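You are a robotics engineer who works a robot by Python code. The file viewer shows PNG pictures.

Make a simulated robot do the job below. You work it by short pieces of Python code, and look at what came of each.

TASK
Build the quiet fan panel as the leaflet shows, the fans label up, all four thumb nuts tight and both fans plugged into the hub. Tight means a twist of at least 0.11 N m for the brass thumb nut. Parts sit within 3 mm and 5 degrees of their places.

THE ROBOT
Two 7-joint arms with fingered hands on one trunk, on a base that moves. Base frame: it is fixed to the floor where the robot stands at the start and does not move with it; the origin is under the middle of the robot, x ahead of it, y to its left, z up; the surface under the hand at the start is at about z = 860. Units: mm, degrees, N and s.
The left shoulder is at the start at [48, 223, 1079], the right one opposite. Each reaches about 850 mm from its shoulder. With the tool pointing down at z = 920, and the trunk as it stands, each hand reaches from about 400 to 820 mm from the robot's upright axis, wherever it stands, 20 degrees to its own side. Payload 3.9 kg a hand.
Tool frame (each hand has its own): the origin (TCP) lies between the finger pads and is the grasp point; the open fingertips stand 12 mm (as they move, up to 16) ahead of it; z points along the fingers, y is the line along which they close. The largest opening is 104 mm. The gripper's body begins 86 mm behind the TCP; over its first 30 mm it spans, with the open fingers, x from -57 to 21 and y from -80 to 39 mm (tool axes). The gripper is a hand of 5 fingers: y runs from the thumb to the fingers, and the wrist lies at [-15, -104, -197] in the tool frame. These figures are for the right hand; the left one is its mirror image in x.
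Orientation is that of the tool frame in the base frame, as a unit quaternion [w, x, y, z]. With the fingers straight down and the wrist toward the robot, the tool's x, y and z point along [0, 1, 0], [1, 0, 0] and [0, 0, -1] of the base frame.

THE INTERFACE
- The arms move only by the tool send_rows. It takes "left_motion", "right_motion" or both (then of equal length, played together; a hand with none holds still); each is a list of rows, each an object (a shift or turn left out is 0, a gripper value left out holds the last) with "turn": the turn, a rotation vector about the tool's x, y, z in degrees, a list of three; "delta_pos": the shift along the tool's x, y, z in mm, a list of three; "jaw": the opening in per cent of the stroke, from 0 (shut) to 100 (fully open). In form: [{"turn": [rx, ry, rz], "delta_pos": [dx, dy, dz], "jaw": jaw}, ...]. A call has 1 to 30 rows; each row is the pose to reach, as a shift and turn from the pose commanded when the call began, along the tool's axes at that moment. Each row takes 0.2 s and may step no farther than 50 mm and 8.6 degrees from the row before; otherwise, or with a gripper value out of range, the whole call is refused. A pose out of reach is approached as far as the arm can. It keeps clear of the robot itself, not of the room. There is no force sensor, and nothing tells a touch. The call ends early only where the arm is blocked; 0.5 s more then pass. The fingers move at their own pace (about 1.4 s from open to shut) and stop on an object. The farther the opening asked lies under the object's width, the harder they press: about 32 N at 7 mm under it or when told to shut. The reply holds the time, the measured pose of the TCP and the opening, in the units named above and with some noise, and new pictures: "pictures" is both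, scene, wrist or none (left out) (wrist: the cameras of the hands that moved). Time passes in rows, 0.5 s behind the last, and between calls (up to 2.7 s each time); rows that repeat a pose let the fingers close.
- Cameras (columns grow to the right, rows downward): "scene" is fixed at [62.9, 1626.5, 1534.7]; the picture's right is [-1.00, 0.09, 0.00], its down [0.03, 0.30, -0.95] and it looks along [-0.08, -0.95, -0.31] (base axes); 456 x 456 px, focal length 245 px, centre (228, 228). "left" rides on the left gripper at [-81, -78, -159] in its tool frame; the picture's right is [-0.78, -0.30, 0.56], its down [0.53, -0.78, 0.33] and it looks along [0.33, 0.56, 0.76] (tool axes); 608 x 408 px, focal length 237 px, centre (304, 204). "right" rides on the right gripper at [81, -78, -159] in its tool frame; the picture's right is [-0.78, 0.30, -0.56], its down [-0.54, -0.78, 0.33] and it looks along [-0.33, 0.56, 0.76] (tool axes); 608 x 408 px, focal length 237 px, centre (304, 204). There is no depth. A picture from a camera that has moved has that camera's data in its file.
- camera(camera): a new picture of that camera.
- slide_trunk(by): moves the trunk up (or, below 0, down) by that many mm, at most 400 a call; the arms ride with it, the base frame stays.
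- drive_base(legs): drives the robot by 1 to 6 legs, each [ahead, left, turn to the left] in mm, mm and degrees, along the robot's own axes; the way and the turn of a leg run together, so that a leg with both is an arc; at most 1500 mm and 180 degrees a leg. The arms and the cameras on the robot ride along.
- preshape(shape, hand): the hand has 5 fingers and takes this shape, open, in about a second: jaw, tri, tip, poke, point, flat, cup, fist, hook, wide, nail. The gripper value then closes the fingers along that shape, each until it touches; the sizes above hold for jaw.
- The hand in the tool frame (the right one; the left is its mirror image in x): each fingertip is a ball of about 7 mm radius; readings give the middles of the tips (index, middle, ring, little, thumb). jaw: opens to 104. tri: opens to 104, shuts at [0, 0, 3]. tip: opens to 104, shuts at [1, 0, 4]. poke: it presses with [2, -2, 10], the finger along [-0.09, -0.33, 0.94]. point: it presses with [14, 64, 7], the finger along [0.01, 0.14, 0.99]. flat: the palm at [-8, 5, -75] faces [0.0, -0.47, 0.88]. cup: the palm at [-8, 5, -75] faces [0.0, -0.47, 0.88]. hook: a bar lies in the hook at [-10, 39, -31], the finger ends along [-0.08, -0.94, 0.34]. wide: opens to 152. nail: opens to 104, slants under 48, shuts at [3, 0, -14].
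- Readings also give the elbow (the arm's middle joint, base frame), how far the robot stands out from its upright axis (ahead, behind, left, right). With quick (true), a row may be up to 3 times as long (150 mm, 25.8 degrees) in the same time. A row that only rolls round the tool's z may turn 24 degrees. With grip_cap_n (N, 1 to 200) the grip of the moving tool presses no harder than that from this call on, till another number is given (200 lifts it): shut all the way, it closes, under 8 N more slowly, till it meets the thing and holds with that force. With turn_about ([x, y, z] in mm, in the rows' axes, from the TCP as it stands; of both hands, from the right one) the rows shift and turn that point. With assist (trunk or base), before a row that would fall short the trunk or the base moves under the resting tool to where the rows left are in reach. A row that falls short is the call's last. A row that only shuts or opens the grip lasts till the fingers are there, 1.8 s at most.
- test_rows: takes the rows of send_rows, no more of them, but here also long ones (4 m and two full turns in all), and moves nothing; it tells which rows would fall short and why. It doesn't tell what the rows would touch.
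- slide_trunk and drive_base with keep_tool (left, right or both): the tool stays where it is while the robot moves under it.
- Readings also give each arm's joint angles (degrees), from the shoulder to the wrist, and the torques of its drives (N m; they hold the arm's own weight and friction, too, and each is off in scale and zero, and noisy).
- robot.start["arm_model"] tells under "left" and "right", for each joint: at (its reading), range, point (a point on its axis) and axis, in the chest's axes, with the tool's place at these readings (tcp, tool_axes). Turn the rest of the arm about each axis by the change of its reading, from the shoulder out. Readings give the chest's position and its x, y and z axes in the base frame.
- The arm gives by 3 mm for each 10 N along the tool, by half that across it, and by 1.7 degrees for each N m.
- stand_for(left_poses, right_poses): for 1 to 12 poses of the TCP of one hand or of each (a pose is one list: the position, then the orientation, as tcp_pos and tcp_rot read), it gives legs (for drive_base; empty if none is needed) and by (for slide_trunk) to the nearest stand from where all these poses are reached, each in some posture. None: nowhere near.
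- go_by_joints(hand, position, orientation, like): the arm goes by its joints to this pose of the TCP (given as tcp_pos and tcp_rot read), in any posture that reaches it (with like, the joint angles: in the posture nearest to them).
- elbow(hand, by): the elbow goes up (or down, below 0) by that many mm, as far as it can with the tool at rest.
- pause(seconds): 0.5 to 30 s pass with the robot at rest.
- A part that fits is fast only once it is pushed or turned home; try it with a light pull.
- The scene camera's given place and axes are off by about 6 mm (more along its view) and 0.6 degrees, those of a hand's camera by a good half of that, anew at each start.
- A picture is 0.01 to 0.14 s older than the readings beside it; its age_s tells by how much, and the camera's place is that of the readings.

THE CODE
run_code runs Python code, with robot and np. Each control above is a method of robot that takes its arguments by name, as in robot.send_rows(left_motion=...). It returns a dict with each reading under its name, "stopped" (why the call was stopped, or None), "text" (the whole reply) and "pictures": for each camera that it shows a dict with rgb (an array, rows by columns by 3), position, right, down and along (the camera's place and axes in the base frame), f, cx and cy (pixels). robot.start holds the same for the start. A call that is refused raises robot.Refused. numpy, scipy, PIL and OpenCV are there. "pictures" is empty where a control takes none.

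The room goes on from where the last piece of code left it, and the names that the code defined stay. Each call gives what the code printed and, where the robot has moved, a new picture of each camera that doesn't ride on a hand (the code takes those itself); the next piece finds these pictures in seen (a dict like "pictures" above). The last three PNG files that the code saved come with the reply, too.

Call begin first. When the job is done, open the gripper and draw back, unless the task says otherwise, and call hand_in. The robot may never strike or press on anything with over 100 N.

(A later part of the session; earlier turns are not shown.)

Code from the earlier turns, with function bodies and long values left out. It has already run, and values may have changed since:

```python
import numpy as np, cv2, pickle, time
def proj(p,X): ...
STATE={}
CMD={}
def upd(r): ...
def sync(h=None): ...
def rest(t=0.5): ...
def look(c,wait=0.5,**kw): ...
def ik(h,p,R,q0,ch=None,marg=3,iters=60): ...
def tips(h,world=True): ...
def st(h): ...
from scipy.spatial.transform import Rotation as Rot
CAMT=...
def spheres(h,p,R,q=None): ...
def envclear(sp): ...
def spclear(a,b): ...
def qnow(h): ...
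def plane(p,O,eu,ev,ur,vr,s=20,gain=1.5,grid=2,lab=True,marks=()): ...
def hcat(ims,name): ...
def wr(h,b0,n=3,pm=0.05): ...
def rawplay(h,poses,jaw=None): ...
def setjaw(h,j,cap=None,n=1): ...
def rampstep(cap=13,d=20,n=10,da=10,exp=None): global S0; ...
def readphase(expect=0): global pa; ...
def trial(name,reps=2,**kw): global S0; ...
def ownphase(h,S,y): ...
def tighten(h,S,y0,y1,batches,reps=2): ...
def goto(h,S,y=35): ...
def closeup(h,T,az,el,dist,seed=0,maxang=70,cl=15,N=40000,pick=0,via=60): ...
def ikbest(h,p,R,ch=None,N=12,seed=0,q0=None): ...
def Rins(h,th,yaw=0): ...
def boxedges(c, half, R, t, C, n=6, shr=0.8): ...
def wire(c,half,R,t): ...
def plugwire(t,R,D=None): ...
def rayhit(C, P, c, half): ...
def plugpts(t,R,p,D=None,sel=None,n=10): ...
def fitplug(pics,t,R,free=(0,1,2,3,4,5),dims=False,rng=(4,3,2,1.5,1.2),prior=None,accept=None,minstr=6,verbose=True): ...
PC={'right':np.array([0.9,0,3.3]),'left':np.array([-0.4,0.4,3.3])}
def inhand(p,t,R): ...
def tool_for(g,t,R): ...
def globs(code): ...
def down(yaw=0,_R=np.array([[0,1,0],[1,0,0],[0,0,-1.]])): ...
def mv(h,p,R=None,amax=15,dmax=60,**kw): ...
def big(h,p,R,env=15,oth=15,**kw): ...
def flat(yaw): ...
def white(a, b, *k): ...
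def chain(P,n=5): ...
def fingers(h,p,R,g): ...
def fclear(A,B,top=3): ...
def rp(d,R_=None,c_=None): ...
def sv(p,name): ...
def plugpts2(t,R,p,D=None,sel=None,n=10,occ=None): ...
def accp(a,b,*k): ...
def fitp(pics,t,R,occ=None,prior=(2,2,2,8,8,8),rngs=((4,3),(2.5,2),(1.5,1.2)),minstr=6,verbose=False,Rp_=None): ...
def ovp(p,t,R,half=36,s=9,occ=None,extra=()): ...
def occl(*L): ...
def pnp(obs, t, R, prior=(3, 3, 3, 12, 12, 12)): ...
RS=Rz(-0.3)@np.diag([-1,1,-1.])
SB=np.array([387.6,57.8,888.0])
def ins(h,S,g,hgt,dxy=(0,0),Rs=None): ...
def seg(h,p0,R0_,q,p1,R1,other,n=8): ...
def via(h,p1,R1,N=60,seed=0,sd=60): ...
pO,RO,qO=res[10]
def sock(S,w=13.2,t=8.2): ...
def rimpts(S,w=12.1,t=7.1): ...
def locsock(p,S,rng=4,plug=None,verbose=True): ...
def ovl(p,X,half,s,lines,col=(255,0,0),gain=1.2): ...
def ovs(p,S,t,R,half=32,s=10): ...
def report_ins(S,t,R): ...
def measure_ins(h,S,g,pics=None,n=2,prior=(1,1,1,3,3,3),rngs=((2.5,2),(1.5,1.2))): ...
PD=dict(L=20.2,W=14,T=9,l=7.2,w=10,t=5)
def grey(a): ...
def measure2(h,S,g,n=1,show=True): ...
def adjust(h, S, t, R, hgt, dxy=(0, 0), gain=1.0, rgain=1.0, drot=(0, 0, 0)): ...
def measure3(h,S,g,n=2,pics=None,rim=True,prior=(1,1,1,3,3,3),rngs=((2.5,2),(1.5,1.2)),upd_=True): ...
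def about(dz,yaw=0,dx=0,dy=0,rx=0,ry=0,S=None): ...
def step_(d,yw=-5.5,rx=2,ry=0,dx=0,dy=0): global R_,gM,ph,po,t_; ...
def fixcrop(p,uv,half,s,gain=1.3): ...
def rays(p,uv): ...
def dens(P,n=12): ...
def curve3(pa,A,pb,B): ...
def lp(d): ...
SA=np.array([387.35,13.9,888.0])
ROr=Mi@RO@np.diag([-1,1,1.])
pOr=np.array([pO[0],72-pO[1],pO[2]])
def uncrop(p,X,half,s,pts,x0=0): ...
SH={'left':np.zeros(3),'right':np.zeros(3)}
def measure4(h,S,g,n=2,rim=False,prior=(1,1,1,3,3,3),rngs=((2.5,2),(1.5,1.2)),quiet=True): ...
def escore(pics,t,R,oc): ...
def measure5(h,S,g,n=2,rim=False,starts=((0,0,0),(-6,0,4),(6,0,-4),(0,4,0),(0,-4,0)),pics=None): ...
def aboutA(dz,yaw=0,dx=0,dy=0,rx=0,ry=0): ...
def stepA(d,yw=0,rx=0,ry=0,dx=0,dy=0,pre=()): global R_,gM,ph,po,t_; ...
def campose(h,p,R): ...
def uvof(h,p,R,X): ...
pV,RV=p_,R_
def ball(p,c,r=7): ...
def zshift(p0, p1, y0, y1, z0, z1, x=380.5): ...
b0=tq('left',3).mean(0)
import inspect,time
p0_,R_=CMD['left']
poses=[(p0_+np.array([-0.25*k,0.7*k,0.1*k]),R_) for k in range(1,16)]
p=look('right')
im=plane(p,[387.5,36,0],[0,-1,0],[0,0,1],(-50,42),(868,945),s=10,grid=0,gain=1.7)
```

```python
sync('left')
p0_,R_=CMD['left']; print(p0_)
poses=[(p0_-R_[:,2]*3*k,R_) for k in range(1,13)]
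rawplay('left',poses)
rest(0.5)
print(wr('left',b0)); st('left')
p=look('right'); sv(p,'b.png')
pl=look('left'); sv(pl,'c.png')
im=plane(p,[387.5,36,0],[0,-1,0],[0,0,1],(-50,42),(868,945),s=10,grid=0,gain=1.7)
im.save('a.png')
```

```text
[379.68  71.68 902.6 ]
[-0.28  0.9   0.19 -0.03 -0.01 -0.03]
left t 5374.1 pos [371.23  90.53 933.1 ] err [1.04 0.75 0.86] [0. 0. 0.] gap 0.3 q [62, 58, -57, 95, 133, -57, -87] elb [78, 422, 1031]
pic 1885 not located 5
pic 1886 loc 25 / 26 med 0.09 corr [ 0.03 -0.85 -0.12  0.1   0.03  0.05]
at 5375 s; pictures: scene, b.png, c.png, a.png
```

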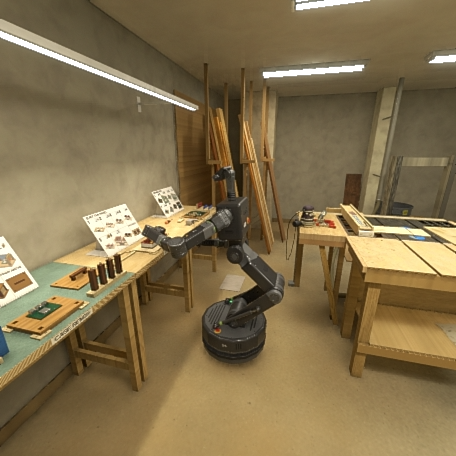

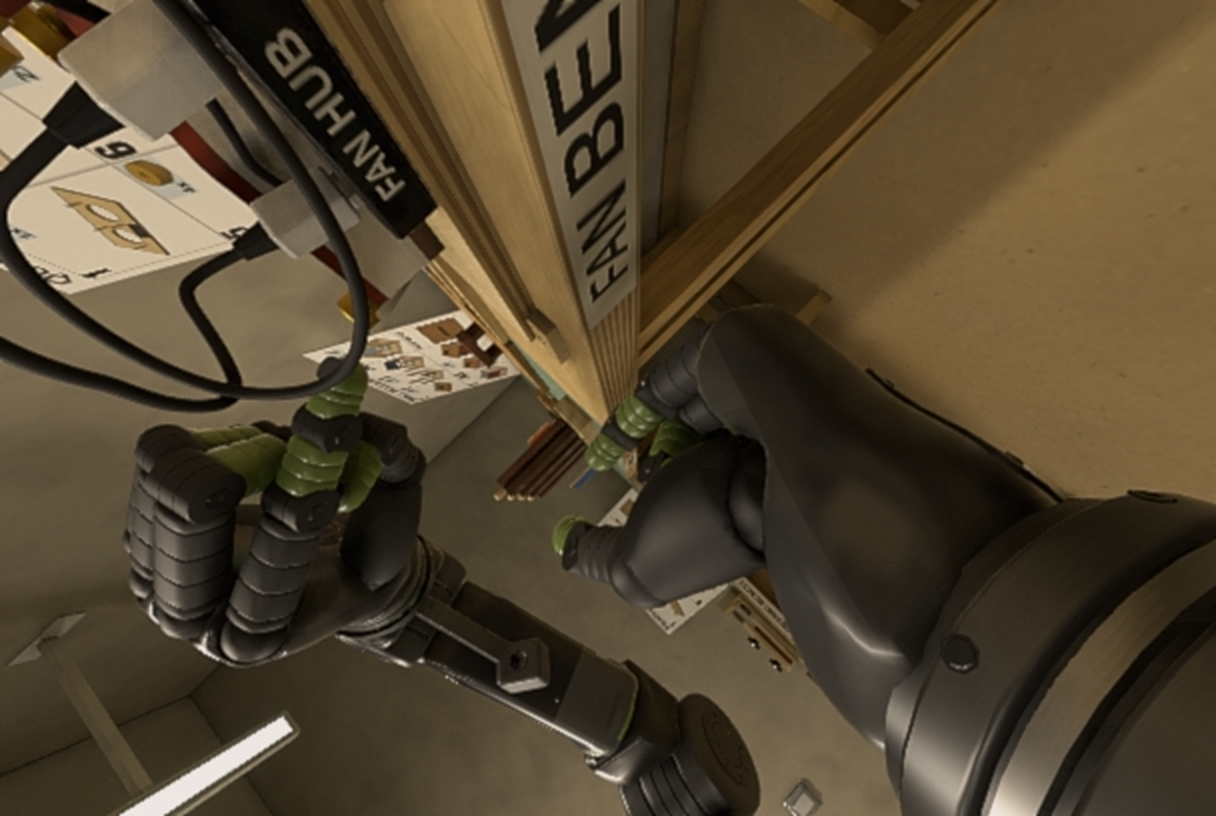

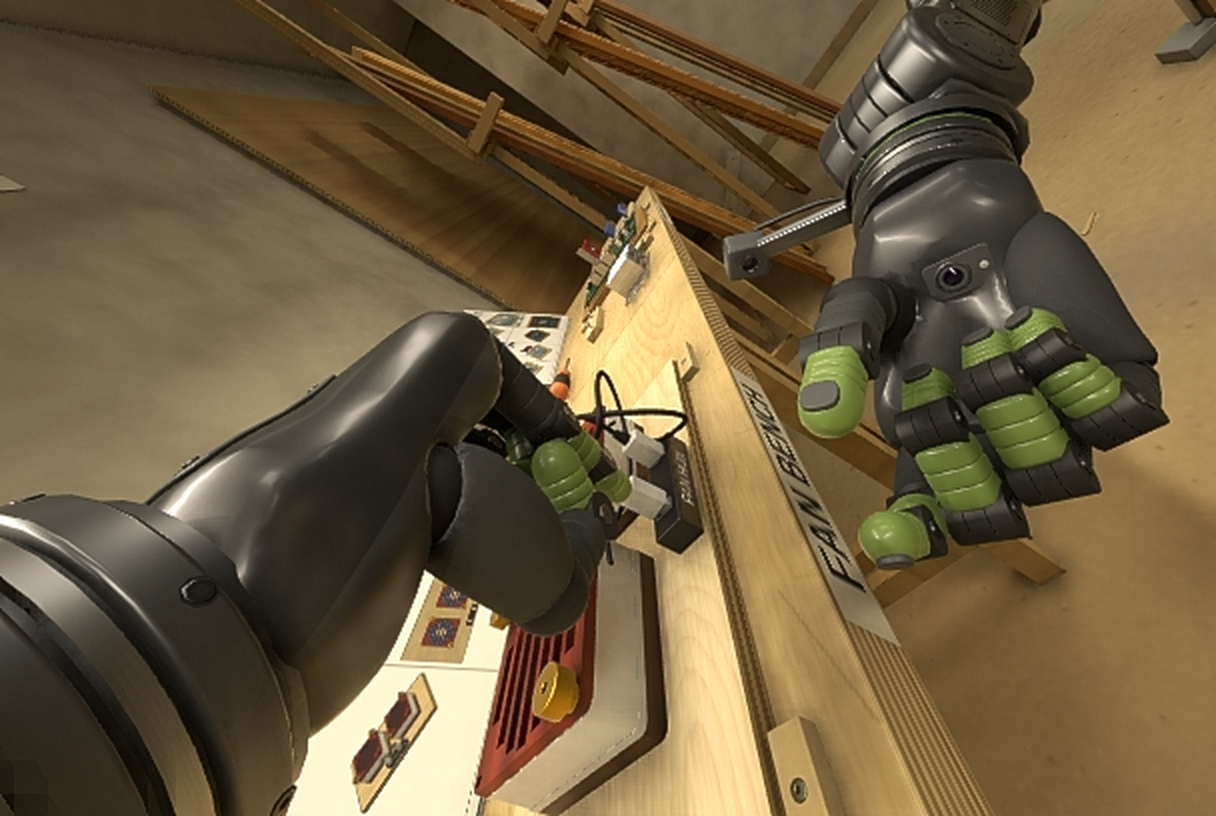

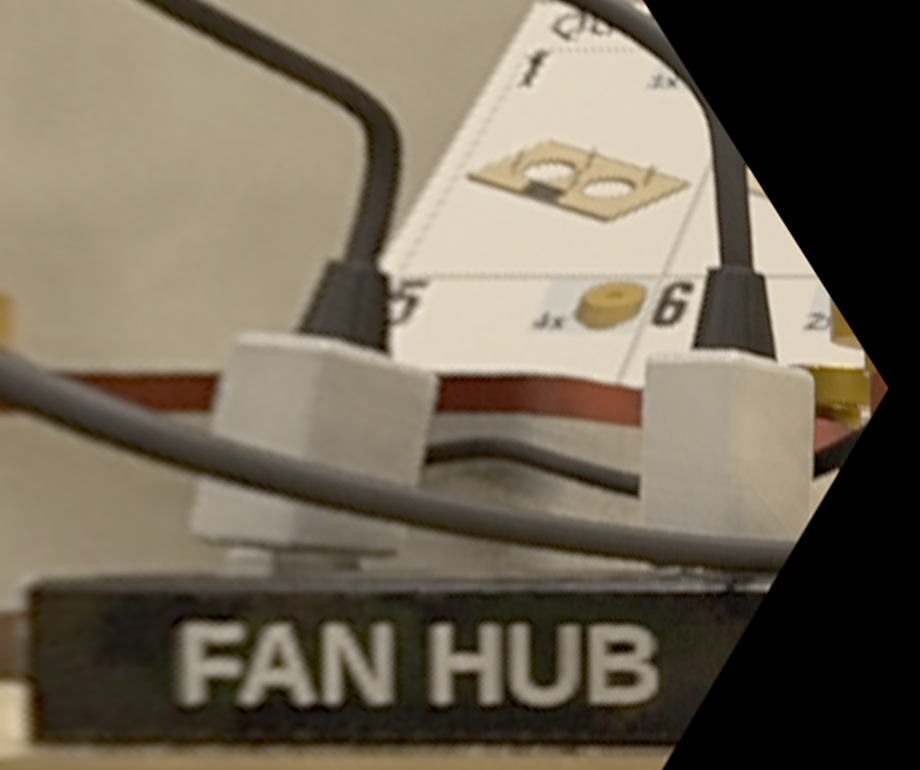

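```python
p0_,R_=CMD['left']
poses=[(p0_-R_[:,2]*6*k,R_) for k in range(1,11)]
rawplay('left',poses)
pl=look('left'); sv(pl,'c.png')
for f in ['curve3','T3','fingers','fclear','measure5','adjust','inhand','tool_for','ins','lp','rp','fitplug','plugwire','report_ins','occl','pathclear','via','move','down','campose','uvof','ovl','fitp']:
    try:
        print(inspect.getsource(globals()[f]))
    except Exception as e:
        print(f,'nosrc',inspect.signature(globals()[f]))
print(PD,SH,RS,SA,SB,PC)
```

```text
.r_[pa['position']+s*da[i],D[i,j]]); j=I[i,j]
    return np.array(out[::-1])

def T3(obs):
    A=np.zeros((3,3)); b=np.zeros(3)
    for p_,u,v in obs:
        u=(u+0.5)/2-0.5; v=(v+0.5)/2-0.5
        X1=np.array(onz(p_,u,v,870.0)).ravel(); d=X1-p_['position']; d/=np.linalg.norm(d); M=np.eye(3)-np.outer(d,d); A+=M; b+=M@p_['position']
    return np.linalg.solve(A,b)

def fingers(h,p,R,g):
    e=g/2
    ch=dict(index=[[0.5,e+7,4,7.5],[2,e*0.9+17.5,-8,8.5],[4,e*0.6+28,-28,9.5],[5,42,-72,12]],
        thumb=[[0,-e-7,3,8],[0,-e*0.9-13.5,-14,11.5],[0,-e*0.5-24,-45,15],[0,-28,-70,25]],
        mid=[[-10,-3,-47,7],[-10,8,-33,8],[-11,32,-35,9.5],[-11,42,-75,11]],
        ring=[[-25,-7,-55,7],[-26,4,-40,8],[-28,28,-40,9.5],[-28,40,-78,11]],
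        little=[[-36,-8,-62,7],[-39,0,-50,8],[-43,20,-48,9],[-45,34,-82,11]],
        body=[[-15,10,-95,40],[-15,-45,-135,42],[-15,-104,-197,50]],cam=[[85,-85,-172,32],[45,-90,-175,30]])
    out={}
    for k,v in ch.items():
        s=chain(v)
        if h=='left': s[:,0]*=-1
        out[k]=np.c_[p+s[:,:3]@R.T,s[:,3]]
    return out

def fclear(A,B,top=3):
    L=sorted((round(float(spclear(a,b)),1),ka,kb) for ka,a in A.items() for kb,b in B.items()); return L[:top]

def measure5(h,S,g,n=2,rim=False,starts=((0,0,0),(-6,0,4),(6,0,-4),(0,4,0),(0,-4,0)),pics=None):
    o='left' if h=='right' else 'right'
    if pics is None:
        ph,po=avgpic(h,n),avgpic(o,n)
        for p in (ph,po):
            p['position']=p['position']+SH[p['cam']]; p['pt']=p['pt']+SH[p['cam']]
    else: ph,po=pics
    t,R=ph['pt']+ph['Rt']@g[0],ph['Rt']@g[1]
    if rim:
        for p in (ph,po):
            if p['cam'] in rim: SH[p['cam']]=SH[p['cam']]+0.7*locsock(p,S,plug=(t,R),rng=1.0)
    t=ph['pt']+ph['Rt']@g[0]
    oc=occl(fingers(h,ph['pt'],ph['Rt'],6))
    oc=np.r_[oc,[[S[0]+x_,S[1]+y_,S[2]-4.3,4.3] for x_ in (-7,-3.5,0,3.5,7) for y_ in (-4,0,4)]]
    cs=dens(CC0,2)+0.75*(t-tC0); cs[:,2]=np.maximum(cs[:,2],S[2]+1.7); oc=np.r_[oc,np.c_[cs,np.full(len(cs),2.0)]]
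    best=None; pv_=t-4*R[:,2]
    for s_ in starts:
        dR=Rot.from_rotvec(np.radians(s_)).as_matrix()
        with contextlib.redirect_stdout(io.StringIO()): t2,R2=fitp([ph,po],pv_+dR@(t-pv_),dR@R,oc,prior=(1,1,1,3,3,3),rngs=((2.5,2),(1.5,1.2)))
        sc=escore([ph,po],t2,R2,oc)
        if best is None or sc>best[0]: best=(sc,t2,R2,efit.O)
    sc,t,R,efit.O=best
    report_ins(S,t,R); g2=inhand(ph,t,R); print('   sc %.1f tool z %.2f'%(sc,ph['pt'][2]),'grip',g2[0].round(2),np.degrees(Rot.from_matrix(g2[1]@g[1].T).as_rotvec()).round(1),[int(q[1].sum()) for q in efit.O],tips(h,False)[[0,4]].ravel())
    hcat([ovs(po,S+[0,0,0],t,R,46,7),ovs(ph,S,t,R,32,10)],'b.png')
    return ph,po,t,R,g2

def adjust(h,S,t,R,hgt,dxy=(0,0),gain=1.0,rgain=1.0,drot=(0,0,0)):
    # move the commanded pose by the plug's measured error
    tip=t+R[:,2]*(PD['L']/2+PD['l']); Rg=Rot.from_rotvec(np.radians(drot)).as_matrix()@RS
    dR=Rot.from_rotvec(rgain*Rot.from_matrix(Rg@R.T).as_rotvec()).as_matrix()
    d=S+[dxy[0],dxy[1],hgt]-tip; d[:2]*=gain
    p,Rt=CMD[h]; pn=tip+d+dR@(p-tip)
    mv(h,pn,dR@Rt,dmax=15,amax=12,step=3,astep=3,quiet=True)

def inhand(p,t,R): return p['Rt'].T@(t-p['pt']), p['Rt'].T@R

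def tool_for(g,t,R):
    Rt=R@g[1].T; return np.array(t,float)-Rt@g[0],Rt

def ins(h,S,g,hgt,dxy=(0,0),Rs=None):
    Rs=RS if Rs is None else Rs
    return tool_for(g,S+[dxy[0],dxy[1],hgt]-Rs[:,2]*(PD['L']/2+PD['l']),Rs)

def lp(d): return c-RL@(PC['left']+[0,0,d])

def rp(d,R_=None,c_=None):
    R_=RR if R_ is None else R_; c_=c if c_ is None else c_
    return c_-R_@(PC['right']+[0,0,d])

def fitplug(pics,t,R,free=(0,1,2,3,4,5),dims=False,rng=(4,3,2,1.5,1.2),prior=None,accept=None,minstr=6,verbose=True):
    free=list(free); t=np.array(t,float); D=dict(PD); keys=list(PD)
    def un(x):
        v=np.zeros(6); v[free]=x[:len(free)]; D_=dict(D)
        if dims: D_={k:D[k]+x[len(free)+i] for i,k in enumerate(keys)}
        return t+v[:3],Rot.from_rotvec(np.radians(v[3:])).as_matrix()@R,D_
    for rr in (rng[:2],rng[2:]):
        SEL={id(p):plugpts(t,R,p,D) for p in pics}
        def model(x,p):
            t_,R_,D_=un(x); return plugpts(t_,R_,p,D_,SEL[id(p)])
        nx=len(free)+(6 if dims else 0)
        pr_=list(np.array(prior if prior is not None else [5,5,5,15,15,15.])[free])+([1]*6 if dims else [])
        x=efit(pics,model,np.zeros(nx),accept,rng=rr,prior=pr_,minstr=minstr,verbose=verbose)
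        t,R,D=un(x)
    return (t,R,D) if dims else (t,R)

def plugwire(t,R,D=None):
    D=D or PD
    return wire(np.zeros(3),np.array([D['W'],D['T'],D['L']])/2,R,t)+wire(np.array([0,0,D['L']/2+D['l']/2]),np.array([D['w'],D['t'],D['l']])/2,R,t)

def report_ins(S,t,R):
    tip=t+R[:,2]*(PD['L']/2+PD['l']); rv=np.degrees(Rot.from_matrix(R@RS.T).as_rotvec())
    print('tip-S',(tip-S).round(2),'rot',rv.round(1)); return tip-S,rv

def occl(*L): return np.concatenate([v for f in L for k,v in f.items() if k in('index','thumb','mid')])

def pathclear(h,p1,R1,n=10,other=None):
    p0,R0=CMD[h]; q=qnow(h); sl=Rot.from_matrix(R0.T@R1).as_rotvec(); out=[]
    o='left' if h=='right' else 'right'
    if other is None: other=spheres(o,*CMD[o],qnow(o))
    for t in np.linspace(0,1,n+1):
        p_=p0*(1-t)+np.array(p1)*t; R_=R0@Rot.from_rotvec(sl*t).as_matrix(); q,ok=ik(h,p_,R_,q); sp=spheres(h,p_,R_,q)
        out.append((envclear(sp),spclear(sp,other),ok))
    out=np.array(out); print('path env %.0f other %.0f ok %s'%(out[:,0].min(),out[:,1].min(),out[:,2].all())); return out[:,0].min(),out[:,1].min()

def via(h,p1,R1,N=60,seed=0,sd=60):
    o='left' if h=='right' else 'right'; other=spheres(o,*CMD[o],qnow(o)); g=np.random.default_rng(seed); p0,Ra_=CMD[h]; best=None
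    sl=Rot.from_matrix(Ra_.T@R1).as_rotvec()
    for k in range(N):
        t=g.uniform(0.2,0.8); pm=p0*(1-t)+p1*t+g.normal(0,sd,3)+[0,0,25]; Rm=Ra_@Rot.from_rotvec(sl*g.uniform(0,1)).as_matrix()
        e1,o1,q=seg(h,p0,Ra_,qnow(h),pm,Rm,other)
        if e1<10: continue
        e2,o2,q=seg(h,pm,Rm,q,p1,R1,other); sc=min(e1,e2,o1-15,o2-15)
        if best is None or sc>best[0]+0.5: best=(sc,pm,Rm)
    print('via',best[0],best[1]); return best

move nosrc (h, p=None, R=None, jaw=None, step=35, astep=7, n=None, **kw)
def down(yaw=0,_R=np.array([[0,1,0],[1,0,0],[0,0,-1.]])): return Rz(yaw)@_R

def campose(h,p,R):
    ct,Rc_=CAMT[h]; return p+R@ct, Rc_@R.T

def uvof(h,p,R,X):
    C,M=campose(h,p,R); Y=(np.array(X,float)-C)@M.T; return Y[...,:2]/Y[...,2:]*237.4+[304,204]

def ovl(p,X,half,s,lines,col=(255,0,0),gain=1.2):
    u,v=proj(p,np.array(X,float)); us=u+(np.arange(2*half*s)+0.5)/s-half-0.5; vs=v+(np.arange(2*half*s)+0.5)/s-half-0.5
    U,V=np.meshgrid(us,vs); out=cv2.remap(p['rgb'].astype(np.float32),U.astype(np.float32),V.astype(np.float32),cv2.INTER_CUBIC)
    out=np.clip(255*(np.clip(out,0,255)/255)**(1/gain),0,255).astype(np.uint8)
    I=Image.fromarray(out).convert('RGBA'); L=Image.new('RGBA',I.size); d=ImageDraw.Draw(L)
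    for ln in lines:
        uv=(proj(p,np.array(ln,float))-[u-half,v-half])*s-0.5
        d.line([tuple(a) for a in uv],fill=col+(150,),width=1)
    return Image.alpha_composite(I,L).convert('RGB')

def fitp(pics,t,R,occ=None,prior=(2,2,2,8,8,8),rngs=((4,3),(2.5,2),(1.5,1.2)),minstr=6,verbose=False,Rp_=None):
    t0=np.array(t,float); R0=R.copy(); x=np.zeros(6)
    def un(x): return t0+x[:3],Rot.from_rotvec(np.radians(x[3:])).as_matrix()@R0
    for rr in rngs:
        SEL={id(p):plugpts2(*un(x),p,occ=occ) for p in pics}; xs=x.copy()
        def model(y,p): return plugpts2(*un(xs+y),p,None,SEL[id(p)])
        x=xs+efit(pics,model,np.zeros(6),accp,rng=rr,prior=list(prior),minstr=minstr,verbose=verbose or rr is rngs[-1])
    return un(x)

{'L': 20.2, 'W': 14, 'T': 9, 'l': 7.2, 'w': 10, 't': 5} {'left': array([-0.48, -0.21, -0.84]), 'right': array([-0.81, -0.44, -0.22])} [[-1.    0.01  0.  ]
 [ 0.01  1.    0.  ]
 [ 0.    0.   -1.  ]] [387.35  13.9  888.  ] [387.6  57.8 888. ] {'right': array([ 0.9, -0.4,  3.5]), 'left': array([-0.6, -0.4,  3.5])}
at 5378 s; pictures: scene, c.png
```

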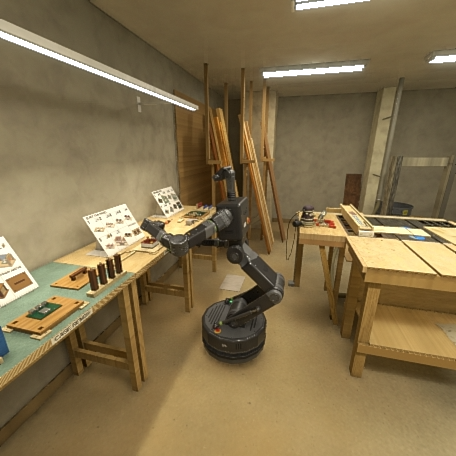

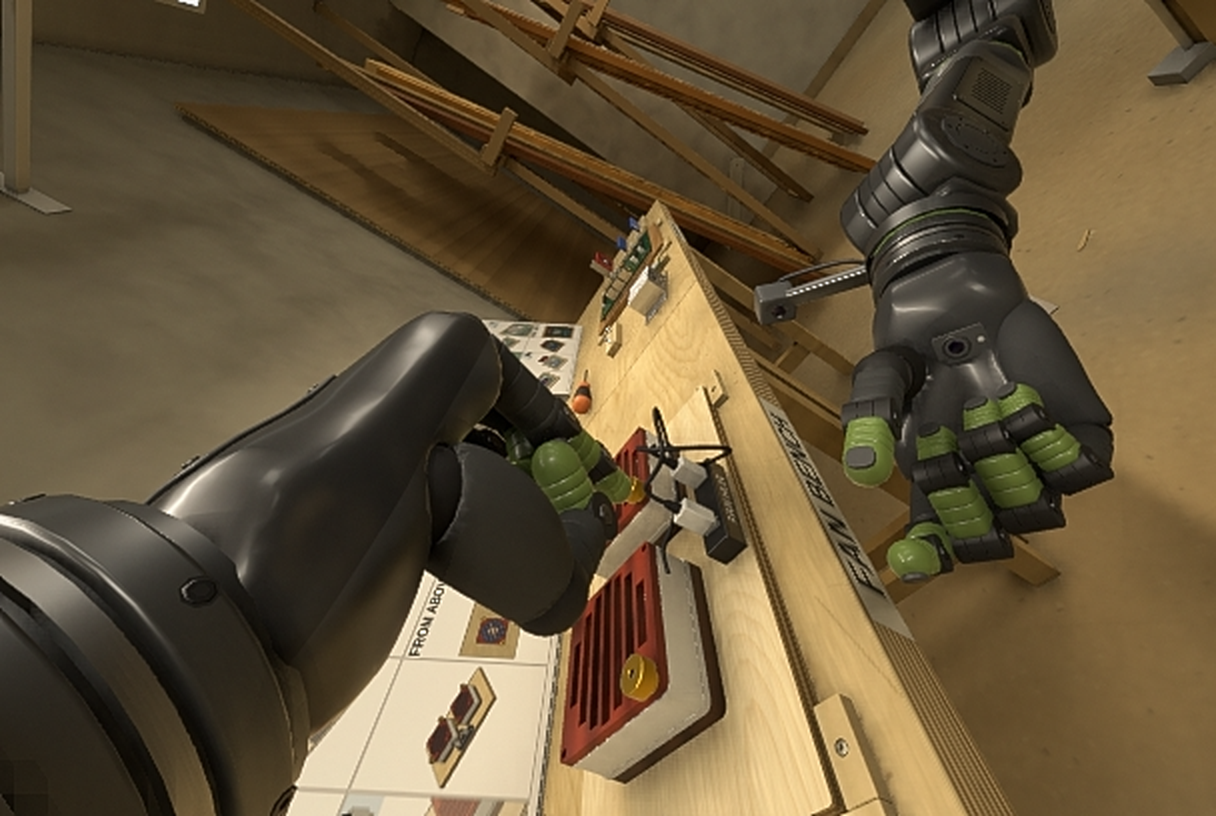

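```python
upd(robot.preshape(shape='tip',hand='left')); rest(2); setjaw('left',25); st('left')
def camview(h,C,X,uv,roll):
    # tool pose with camera at C, X seen at pixel uv, roll about the sight line
    d=np.array(X,float)-C; d/=np.linalg.norm(d)
    r=np.array([(uv[0]-304)/237.4,(uv[1]-204)/237.4,1.]); r/=np.linalg.norm(r)
    ct,Rc_=CAMT[h]; rt=Rc_.T@r
    Rcur=CMD[h][1]; a=Rcur@rt; ax=np.cross(a,d); ang=np.arctan2(np.linalg.norm(ax),a@d)
    R=Rot.from_rotvec(d*np.radians(roll)).as_matrix()@Rot.from_rotvec(ax/np.linalg.norm(ax)*ang).as_matrix()@Rcur
    return np.array(C,float)-R@ct,R
oth=spheres('right',*CMD['right'],qnow('right'))
def findview(h,C,X,uvs,rolls=range(-90,91,15)):
    o='left' if h=='right' else 'right'; oth=spheres(o,*CMD[o],qnow(o)); out=[]
    for uv in uvs:
        for ro in rolls:
            p_,R_=camview(h,np.array(C,float),X,uv,ro); q,ok=ik(h,p_,R_,qnow(h))
            if not ok: continue
            sp=spheres(h,p_,R_,q); e=envclear(sp); oc=spclear(sp,oth)
            cab=spclear(sp,np.array([[380,20,925,55.]]))
            out.append((min(e,oc,cab,40)-0.1*np.degrees(Rot.from_matrix(CMD[h][1].T@R_).magnitude()),e,oc,cab,uv,ro,p_,R_))
    out.sort(key=lambda a:-a[0]); 
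    for a in out[:3]: print(np.round(a[:4],0),a[4:7])
    return out
V1=findview('left',[330,60,1060],[385,25,910],[(450,200),(420,100),(400,300),(300,80),(480,280)])
V2=findview('left',[370,200,980],[385,25,910],[(450,200),(420,100),(400,300),(300,80),(480,280)])
```

```text
left t 5382.7 pos [354.7  119.84 983.7 ] err [ 0.33 -0.09  2.06] [ 0.16  0.01 -0.07] gap 23.8 q [64, 63, -54, 98, 136, -61, -83] elb [65, 441, 1052]
[ 19.  25. 132.  38.] ((420, 100), 30, array([491.79,  -5.33, 973.51]))
[18. 32. 30. 24.] ((480, 280), 60, array([363.88, -83.59, 932.87]))
[ 16.  23. 107.  36.] ((420, 100), 45, array([477.25, -35.06, 975.11]))
[35. 60. 79. 42.] ((420, 100), 45, array([ 476.05,   38.85, 1006.62]))
[33. 65. 80. 39.] ((420, 100), 60, array([ 451.02,   28.97, 1025.94]))
[32. 35. 79. 45.] ((420, 100), 30, array([494.66,  50.39, 981.75]))
at 5383 s; pictures: scene
```

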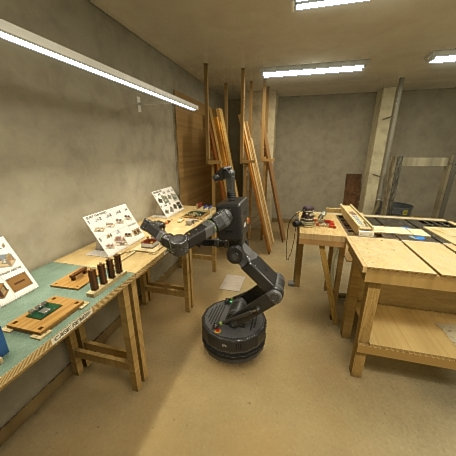

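```python
_,e_,oc_,cab_,uv_,ro_,pW,RW=V2[0]
pm=CMD['left'][0]+[20,0,70]
big('left',pm,CMD['left'][1])
big('left',pW+[0,0,35],RW)
big('left',pW,RW)
pa=look('left'); sv(pa,'c.png')
ovl(pa,[385,25,915],110,4,[],gain=1.4).save('a.png')
```

```text
path env 57 other 65 ok True
left t 5383.9 pos [ 374.84  120.36 1052.8 ] err [0.47 0.43 1.16] [ 0.16  0.01 -0.07] gap 23.9 q [76, 60, -54, 92, 135, -67, -75] elb [90, 428, 1075]
path env 88 other 103 ok True
left t 5385.8 pos [ 476.27   40.22 1041.9 ] err [0.21 1.37 0.28] [ 0.04 -0.02 -0.41] gap 23.9 q [67, 44, -47, 85, 127, -54, -122] elb [142, 368, 1017]
path env 60 other 79 ok True
left t 5387.3 pos [ 476.34   39.71 1008.3 ] err [0.29 0.87 1.68] [ 0.16  0.13 -0.36] gap 23.9 q [63, 43, -46, 84, 126, -54, -126] elb [135, 362, 1002]
pic 1888 loc 46 / 48 med 0.11 corr [-0.66 -0.46 -0.36 -0.    0.02 -0.05]
at 5388 s; pictures: scene, c.png, a.png
```

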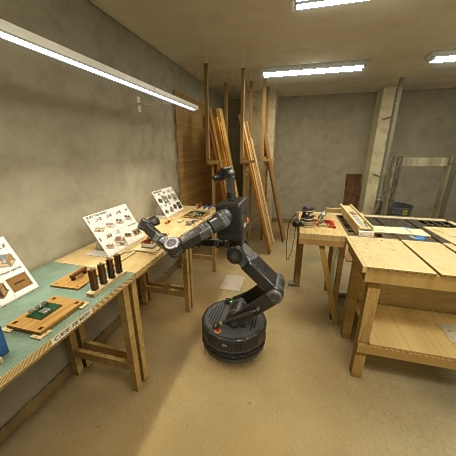

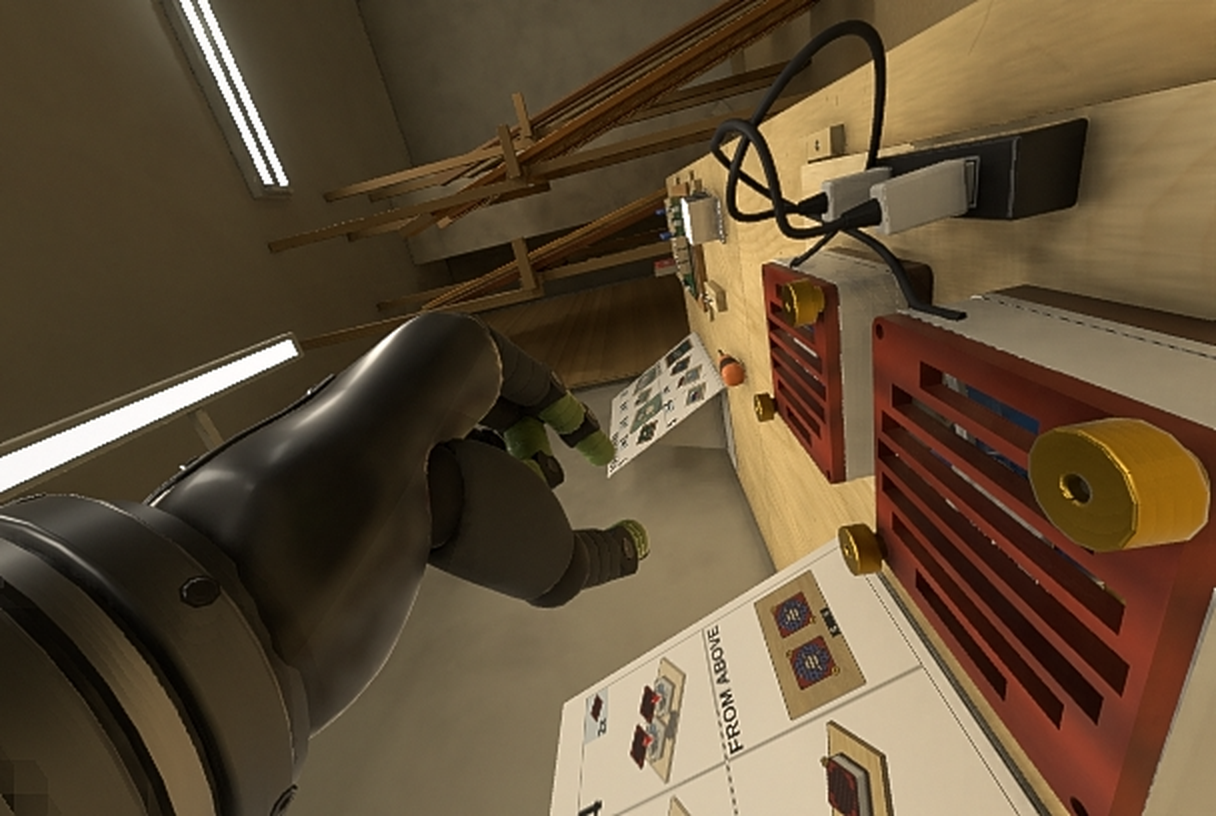

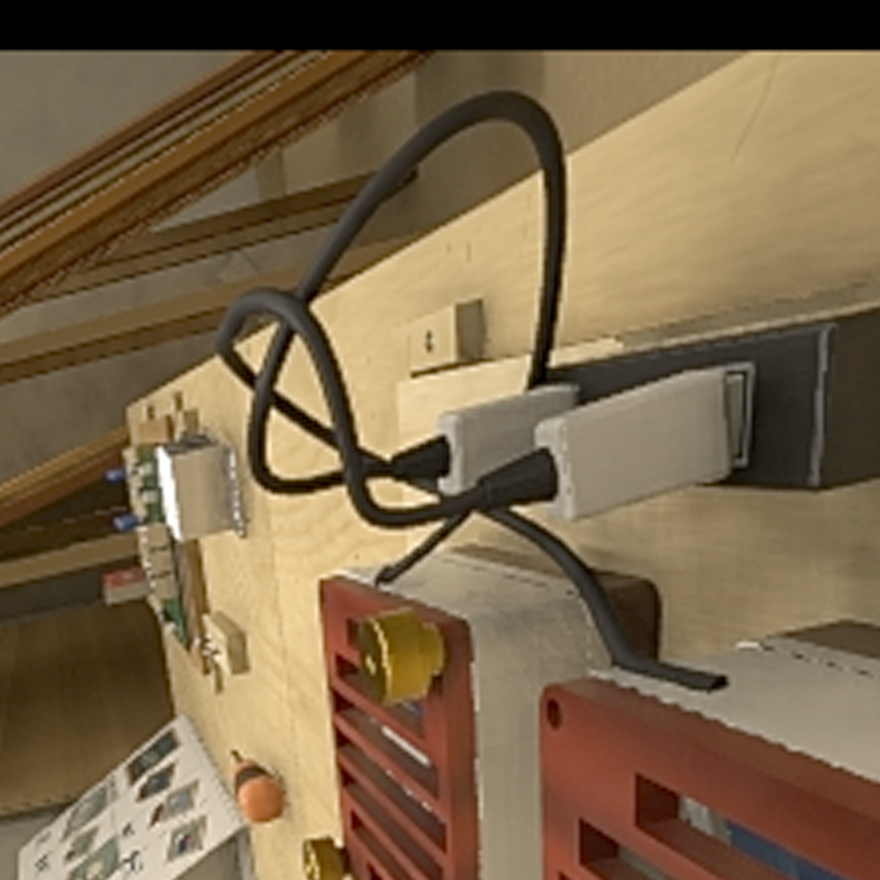

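```python
V1=findview('left',[345,60,1090],[385,25,910],[(450,200),(420,100),(400,130),(380,100)])
_,e_,oc_,cab_,uv_,ro_,pW2,RW2=V1[0]
big('left',pW+[0,0,25],RW)
big('left',pW2,RW2)
pb=look('left'); sv(pb,'c.png')
ovl(pb,[385,25,915],110,4,[],gain=1.4).save('a.png')
```

```text
[ 29.  35. 125.  43.] ((420, 100), 0, array([480.91, -30.37, 983.75]))
[ 28.  34. 149.  45.] ((420, 100), -15, array([494.66,  -0.35, 980.97]))
[ 27.  33. 100.  41.] ((420, 100), 15, array([460.05, -56.1 , 984.12]))
path env 60 other 79 ok True
left t 5388.5 pos [ 475.69   39.16 1034.9 ] err [-0.36  0.31  3.28] [ 0.09  0.06 -0.24] gap 23.9 q [66, 43, -47, 85, 127, -54, -123] elb [139, 369, 1016]
path env 35 other 96 ok True
left t 5390.8 pos [481.27 -29.37 987.1 ] err [0.36 1.   3.35] [ 0.11 -0.03 -0.27] gap 23.9 q [97, 24, -82, 86, 79, -71, -77] elb [225, 263, 1138]
pic 1889 loc 86 / 92 med 0.1 corr [ 0.03 -0.07 -0.4   0.02 -0.03 -0.01]
at 5391 s; pictures: scene, c.png, a.png
```

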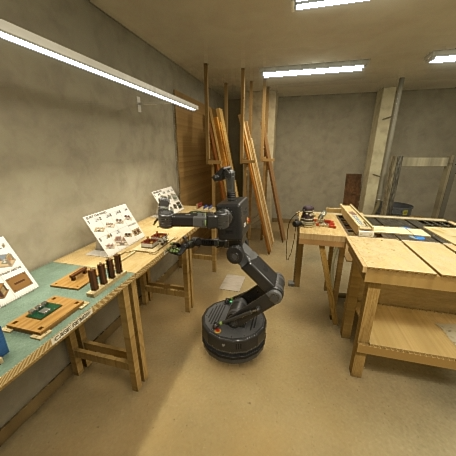

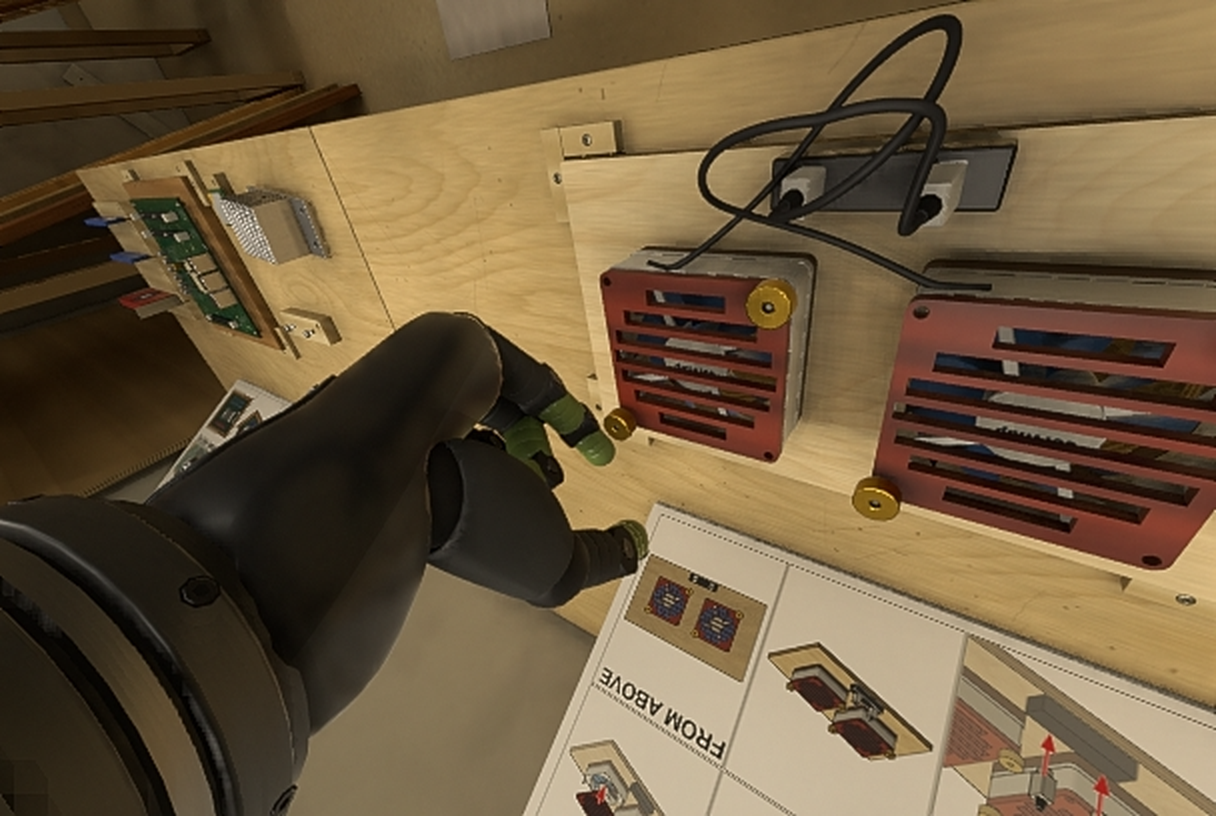

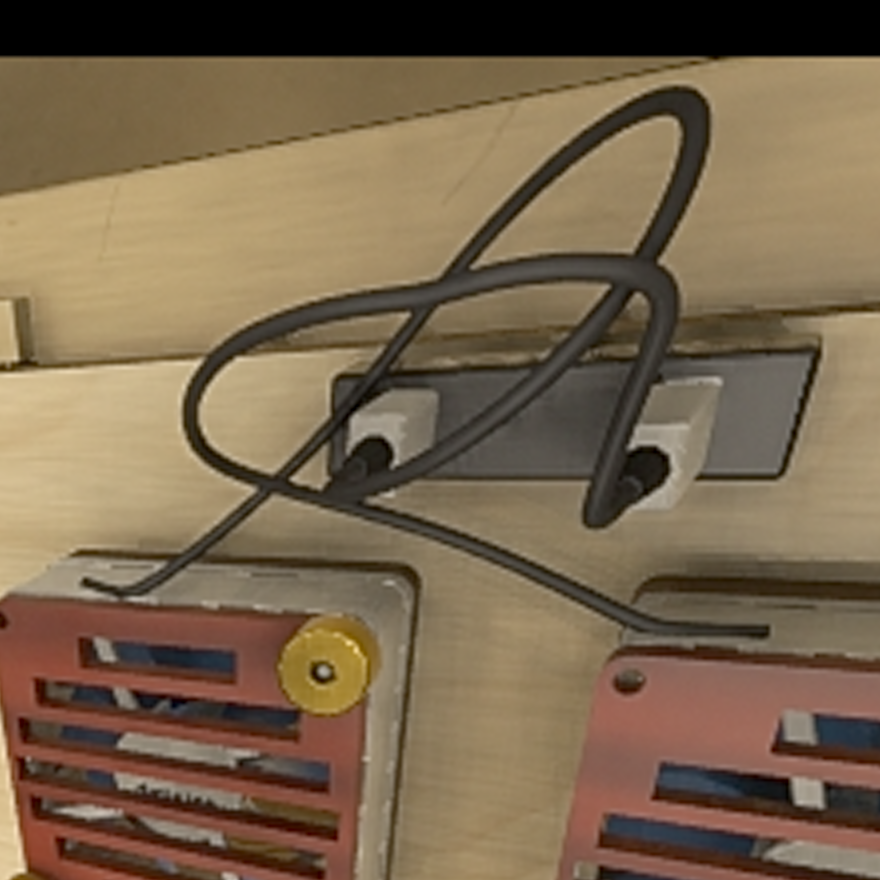

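```python
def c2(p_,L,X=[385,25,915],half=110,s=4):
    u,v=proj(p_,np.array(X,float)); L=np.array(L,float); return np.c_[u+(L[:,0]+0.5)/s-half,v+(L[:,1]+0.5)/s-half]*2
aB=[(482,492),(440,508),(390,518),(362,505),(348,450),(335,390),(310,330),(285,302),(255,298),(232,320),(224,348),(250,382),(290,412),(340,445),(400,472),(490,512),(545,542),(590,595),(615,650),(650,670),(725,684)]
aA=[(392,466),(340,476),(290,485),(262,472),(258,420),(272,365),(305,295),(345,230),(400,165),(450,120),(500,100),(540,125),(555,190),(550,280),(540,385),(510,460),(470,510),(420,550),(385,578)]
bB=[(625,492),(598,518),(597,490),(615,430),(645,365),(665,310),(650,277),(600,268),(540,270),(470,283),(400,298),(320,308),(250,335),(205,370),(190,415),(210,458),(270,485),(330,500),(440,532),(540,575),(620,615),(660,628),(768,632)]
bA=[(350,475),(332,494),(380,485),(450,450),(520,398),(590,330),(640,270),(680,200),(700,135),(685,97),(650,103),(600,135),(540,180),(470,250),(410,320),(345,410),(275,485),(200,545),(135,590),(85,582)]
CB_=curve3(pb,c2(pb,bB),pa,c2(pa,aB)); CA_=curve3(pb,c2(pb,bA),pa,c2(pa,aA))
print(CB_[::3].round(1)); print(CA_[::3].round(1))
```

```text
[[391.9  53.3 919.9   0.5]
 [392.3  51.5 932.3   0. ]
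 [387.4  51.  936.3   0.2]
 [379.4  51.8 937.8   0.1]
 [371.5  53.8 939.9   0.1]
 [365.3  54.8 942.1   0.1]
 [361.5  52.8 944.3   0. ]
 [360.   47.6 945.6   0. ]
 [359.4  41.4 947.2   0.1]
 [360.   33.8 947.5   0.1]
 [360.9  25.4 947.2   0. ]
 [361.3  14.5 945.8   0.2]
 [364.2   3.4 943.1   0.2]
 [369.1  -6.  938.    0.1]
 [377.4 -13.3 928.5   0.2]
 [387.2 -15.2 916.4   0.2]
 [394.4  -7.  907.    0.1]
 [397.8   3.8 904.    0.1]
 [404.8  23.3 898.9   0. ]
 [411.8  41.4 899.4   0.2]
 [417.1  55.4 902.4   0.2]
 [419.2  61.7 901.8   0. ]]
[[388.6  13.2 923.1   0.4]
 [387.8  15.1 938.    0.5]
 [385.6  23.2 941.2   0.1]
 [379.8  33.5 946.1   0.1]
 [373.5  41.3 946.8   0.2]
 [366.5  47.6 944.6   0.3]
 [360.9  51.4 941.4   0.1]
 [354.7  53.5 936.1   0.1]
 [348.7  53.6 927.7   0. ]
 [344.6  50.3 917.4   0.4]
 [344.5  46.  912.2   0.1]
 [347.1  39.8 905.2   0.2]
 [351.5  32.  900.3   0.2]
 [359.9  22.1 895.3   0.3]
 [369.8  12.6 891.7   0.3]
 [384.7   1.1 889.2   0.4]
 [398.2 -11.7 891.9   0.4]
 [409.  -25.7 899.    0.1]
 [417.7 -38.9 905.2   0.5]]
at 5391 s; pictures: none, as the robot has not moved
```

```python
pr_=look('right')
Rg=Rot.from_rotvec(np.radians([4,9,0])).as_matrix()@RS
tB,RB=fitp([pa,pb],np.array([389.5,56.8,901.3]),Rg,None,prior=(2,2,2,8,8,8))
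report_ins(SB,tB,RB); print(tB)
hcat([ovs(pa,SB,tB,RB,40,7),ovs(pb,SB,tB,RB,40,7),ovs(pr_,SB,tB,RB,40,7)],'b.png')
cabs=np.r_[np.c_[dens(CA_[:,:3],2),np.full(2*(len(CA_)-1),1.7)],np.c_[dens(CB_[:,:3],2),np.full(2*(len(CB_)-1),1.7)]]
cabA=cabs[:2*(len(CA_)-1)]; cabB=cabs[2*(len(CA_)-1):]
def stat_clear(F):
    # clearance of finger spheres to fans, nuts, hub
    out={}
    for k,s in F.items():
        d=[]
        for lo,hi in (([418.4,55.6,872],[510.5,148.5,912.7]),([418.4,-75.5,872],[510.5,16.5,912.7]),([377.5,-2,872],[397.5,74,888.9]),([380,9.4,888],[394.5,18.4,917])):
            e=np.maximum(np.maximum(np.array(lo)-s[:,:3],s[:,:3]-np.array(hi)),0); d.append((np.linalg.norm(e,axis=1)-s[:,3]).min())
        for n_ in ((423,143.5),(505.6,60.5),(423,11.3),(505.5,-70.5)):
            r_=np.maximum(np.linalg.norm(s[:,:2]-n_,axis=1)-10,0); z_=np.maximum(s[:,2]-925,0); d.append((np.hypot(r_,z_)-s[:,3]).min())
        out[k]=round(min(d),1)
    return out
cB=np.array([387.6,57.8,903.5])
for h in ('right','left'):
  for th in (-30,-25,-20,-15,-10,0,20,40):
    R_=Rins(h,th); p_=cB-R_@PC[h]; F=fingers(h,p_,R_,19)
    print(h,th,'A',fclear(F,{'A':cabA},1),'B',fclear(F,{'B':cabB},1),sorted((v,k) for k,v in stat_clear(F).items())[:2])
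```

```text
pic 1890 not located 5
fit [ 0.    0.04 -0.1  -0.18 -0.11 -0.34] n [49, 33] med 0.14 inl 0.78 sd [0.03 0.08 0.1  0.56 0.19 0.66]
tip-S [ 0.24  0.39 -3.63] rot [7.9 6.3 0.8]
[389.74  55.83 901.4 ]
right -30 A [(8.4, 'thumb', 'A')] B [(4.6, 'thumb', 'B')] [(np.float64(4.5), 'little'), (np.float64(4.5), 'ring')]
right -25 A [(5.6, 'thumb', 'A')] B [(4.2, 'thumb', 'B')] [(np.float64(6.3), 'thumb'), (np.float64(6.5), 'index')]
right -20 A [(2.8, 'thumb', 'A')] B [(3.9, 'thumb', 'B')] [(np.float64(6.4), 'thumb'), (np.float64(6.5), 'index')]
right -15 A [(0.0, 'thumb', 'A')] B [(3.5, 'thumb', 'B')] [(np.float64(6.5), 'index'), (np.float64(6.5), 'thumb')]
right -10 A [(-3.1, 'thumb', 'A')] B [(3.3, 'thumb', 'B')] [(np.float64(6.6), 'index'), (np.float64(6.6), 'thumb')]
right 0 A [(-9.5, 'thumb', 'A')] B [(3.2, 'thumb', 'B')] [(np.float64(6.6), 'index'), (np.float64(6.7), 'thumb')]
right 20 A [(-9.2, 'thumb', 'A')] B [(-7.0, 'thumb', 'B')] [(np.float64(6.5), 'thumb'), (np.float64(6.8), 'index')]
right 40 A [(-0.3, 'mid', 'A')] B [(-11.7, 'thumb', 'B')] [(np.float64(6.4), 'thumb'), (np.float64(7.0), 'index')]
left -30 A [(4.3, 'index', 'A')] B [(11.0, 'index', 'B')] [(np.float64(-1.4), 'mid'), (np.float64(1.9), 'ring')]
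left -25 A [(2.0, 'index', 'A')] B [(10.8, 'mid', 'B')] [(np.float64(1.2), 'mid'), (np.float64(2.2), 'index')]
left -20 A [(-0.5, 'index', 'A')] B [(8.3, 'mid', 'B')] [(np.float64(2.5), 'index'), (np.float64(3.8), 'ring')]
left -15 A [(-2.7, 'index', 'A')] B [(5.9, 'mid', 'B')] [(np.float64(2.6), 'index'), (np.float64(6.1), 'ring')]
left -10 A [(-5.7, 'index', 'A')] B [(3.7, 'mid', 'B')] [(np.float64(2.7), 'index'), (np.float64(7.0), 'thumb')]
left 0 A [(-8.4, 'index', 'A')] B [(-0.0, 'mid', 'B')] [(np.float64(2.7), 'index'), (np.float64(7.1), 'thumb')]
left 20 A [(-10.0, 'mid', 'A')] B [(-5.8, 'index', 'B')] [(np.float64(1.9), 'index'), (np.float64(7.3), 'thumb')]
left 40 A [(-2.9, 'mid', 'A')] B [(-7.6, 'mid', 'B')] [(np.float64(3.0), 'index'), (np.float64(7.4), 'thumb')]
at 5392 s; pictures: scene, b.png
```

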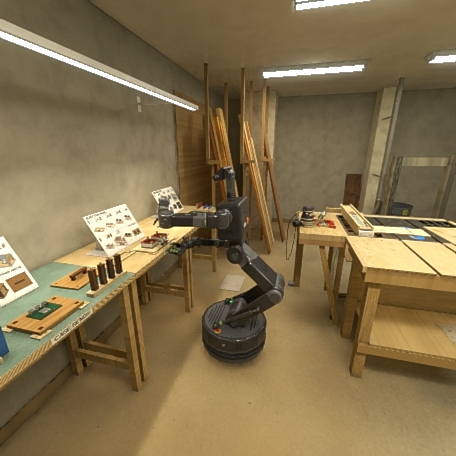

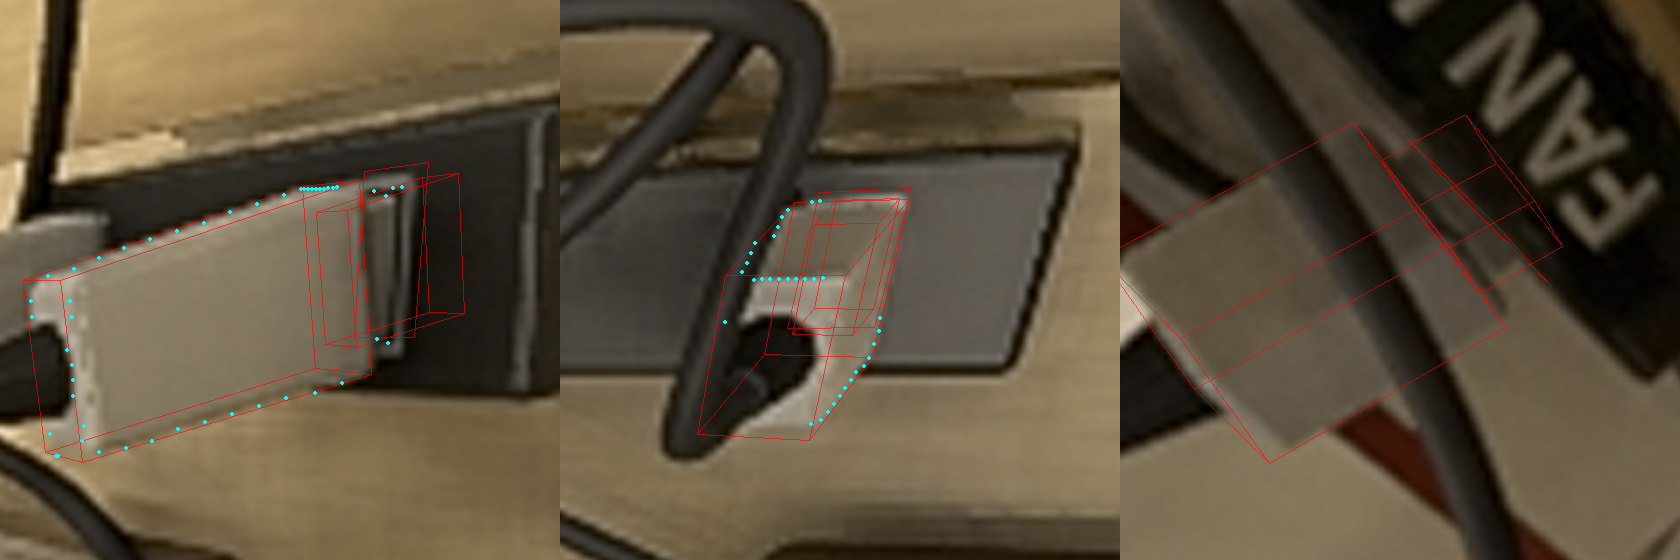

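```python
print(pO,RO,pV,RV,pOr,ROr)
print(campose('left',pO,RO)[0],uvof('left',pO,RO,cB))
print({k:STATE[k] for k in STATE if 'chest' in k or 'base' in k})
```

```text
[251.32  34.62 876.02] [[-0.97  0.19 -0.13]
 [ 0.1  -0.2  -0.98]
 [-0.22 -0.96  0.17]] [289.75 138.17 900.83] [[ 0.86  0.42  0.3 ]
 [-0.47  0.41  0.78]
 [ 0.2  -0.81  0.55]] [251.32  37.38 876.02] [[ 0.97  0.19 -0.13]
 [ 0.1   0.2   0.98]
 [ 0.22 -0.96  0.17]]
[336.29 197.46 940.72] [487.29 110.16]
{'chest position': [-142.0, -19.8, 1124.3], 'chest axes': [[0.9333, -0.349, -0.0844], [0.3502, 0.9367, -0.0007], [0.0793, -0.0289, 0.9964]]}
at 5392 s; pictures: none, as the robot has not moved
```

```python
big('left',CMD['left'][0]+[0,20,110],CMD['left'][1])
big('left',np.array([400,300,1130.]),Rins('left',20))
big('right',np.array([270,60,940.]),RV)
big('right',np.array([270,-20,1100.]),RV)
print(STATE['robot x, y, heading'])
```

```text
path env 35 other 125 ok True
left t 5393.1 pos [ 478.89  -10.55 1097.4 ] err [-2.02 -0.18  3.65] [-0.07  0.11 -0.34] gap 23.9 q [107, 24, -78, 81, 89, -80, -82] elb [217, 263, 1192]
path env 145 other 207 ok True
left t 5395.8 pos [ 400.14  297.92 1132.8 ] err [ 0.14 -2.08  2.8 ] [-0.25 -0.04  0.19] gap 23.9 q [101, 59, -60, 71, 114, -97, -74] elb [96, 427, 1153]
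path env 26 other 261 ok True
right t 5397.5 pos [270.38  59.14 937.6 ] err [ 0.38 -0.86 -2.4 ] [-0.02  0.   -0.27] gap 19.1 q [15, 14, -47, 118, 33, -28, 155] elb [-20, -355, 806]
path env 48 other 265 ok True
right t 5399.1 pos [ 271.82  -21.42 1098.  ] err [ 1.82 -1.42 -2.  ] [-0.36  0.35 -0.2 ] gap 19.1 q [27, 13, -28, 139, 44, -60, 166] elb [46, -357, 830]
[-139.7, -21.6, -20.6]
at 5399 s; pictures: scene
```

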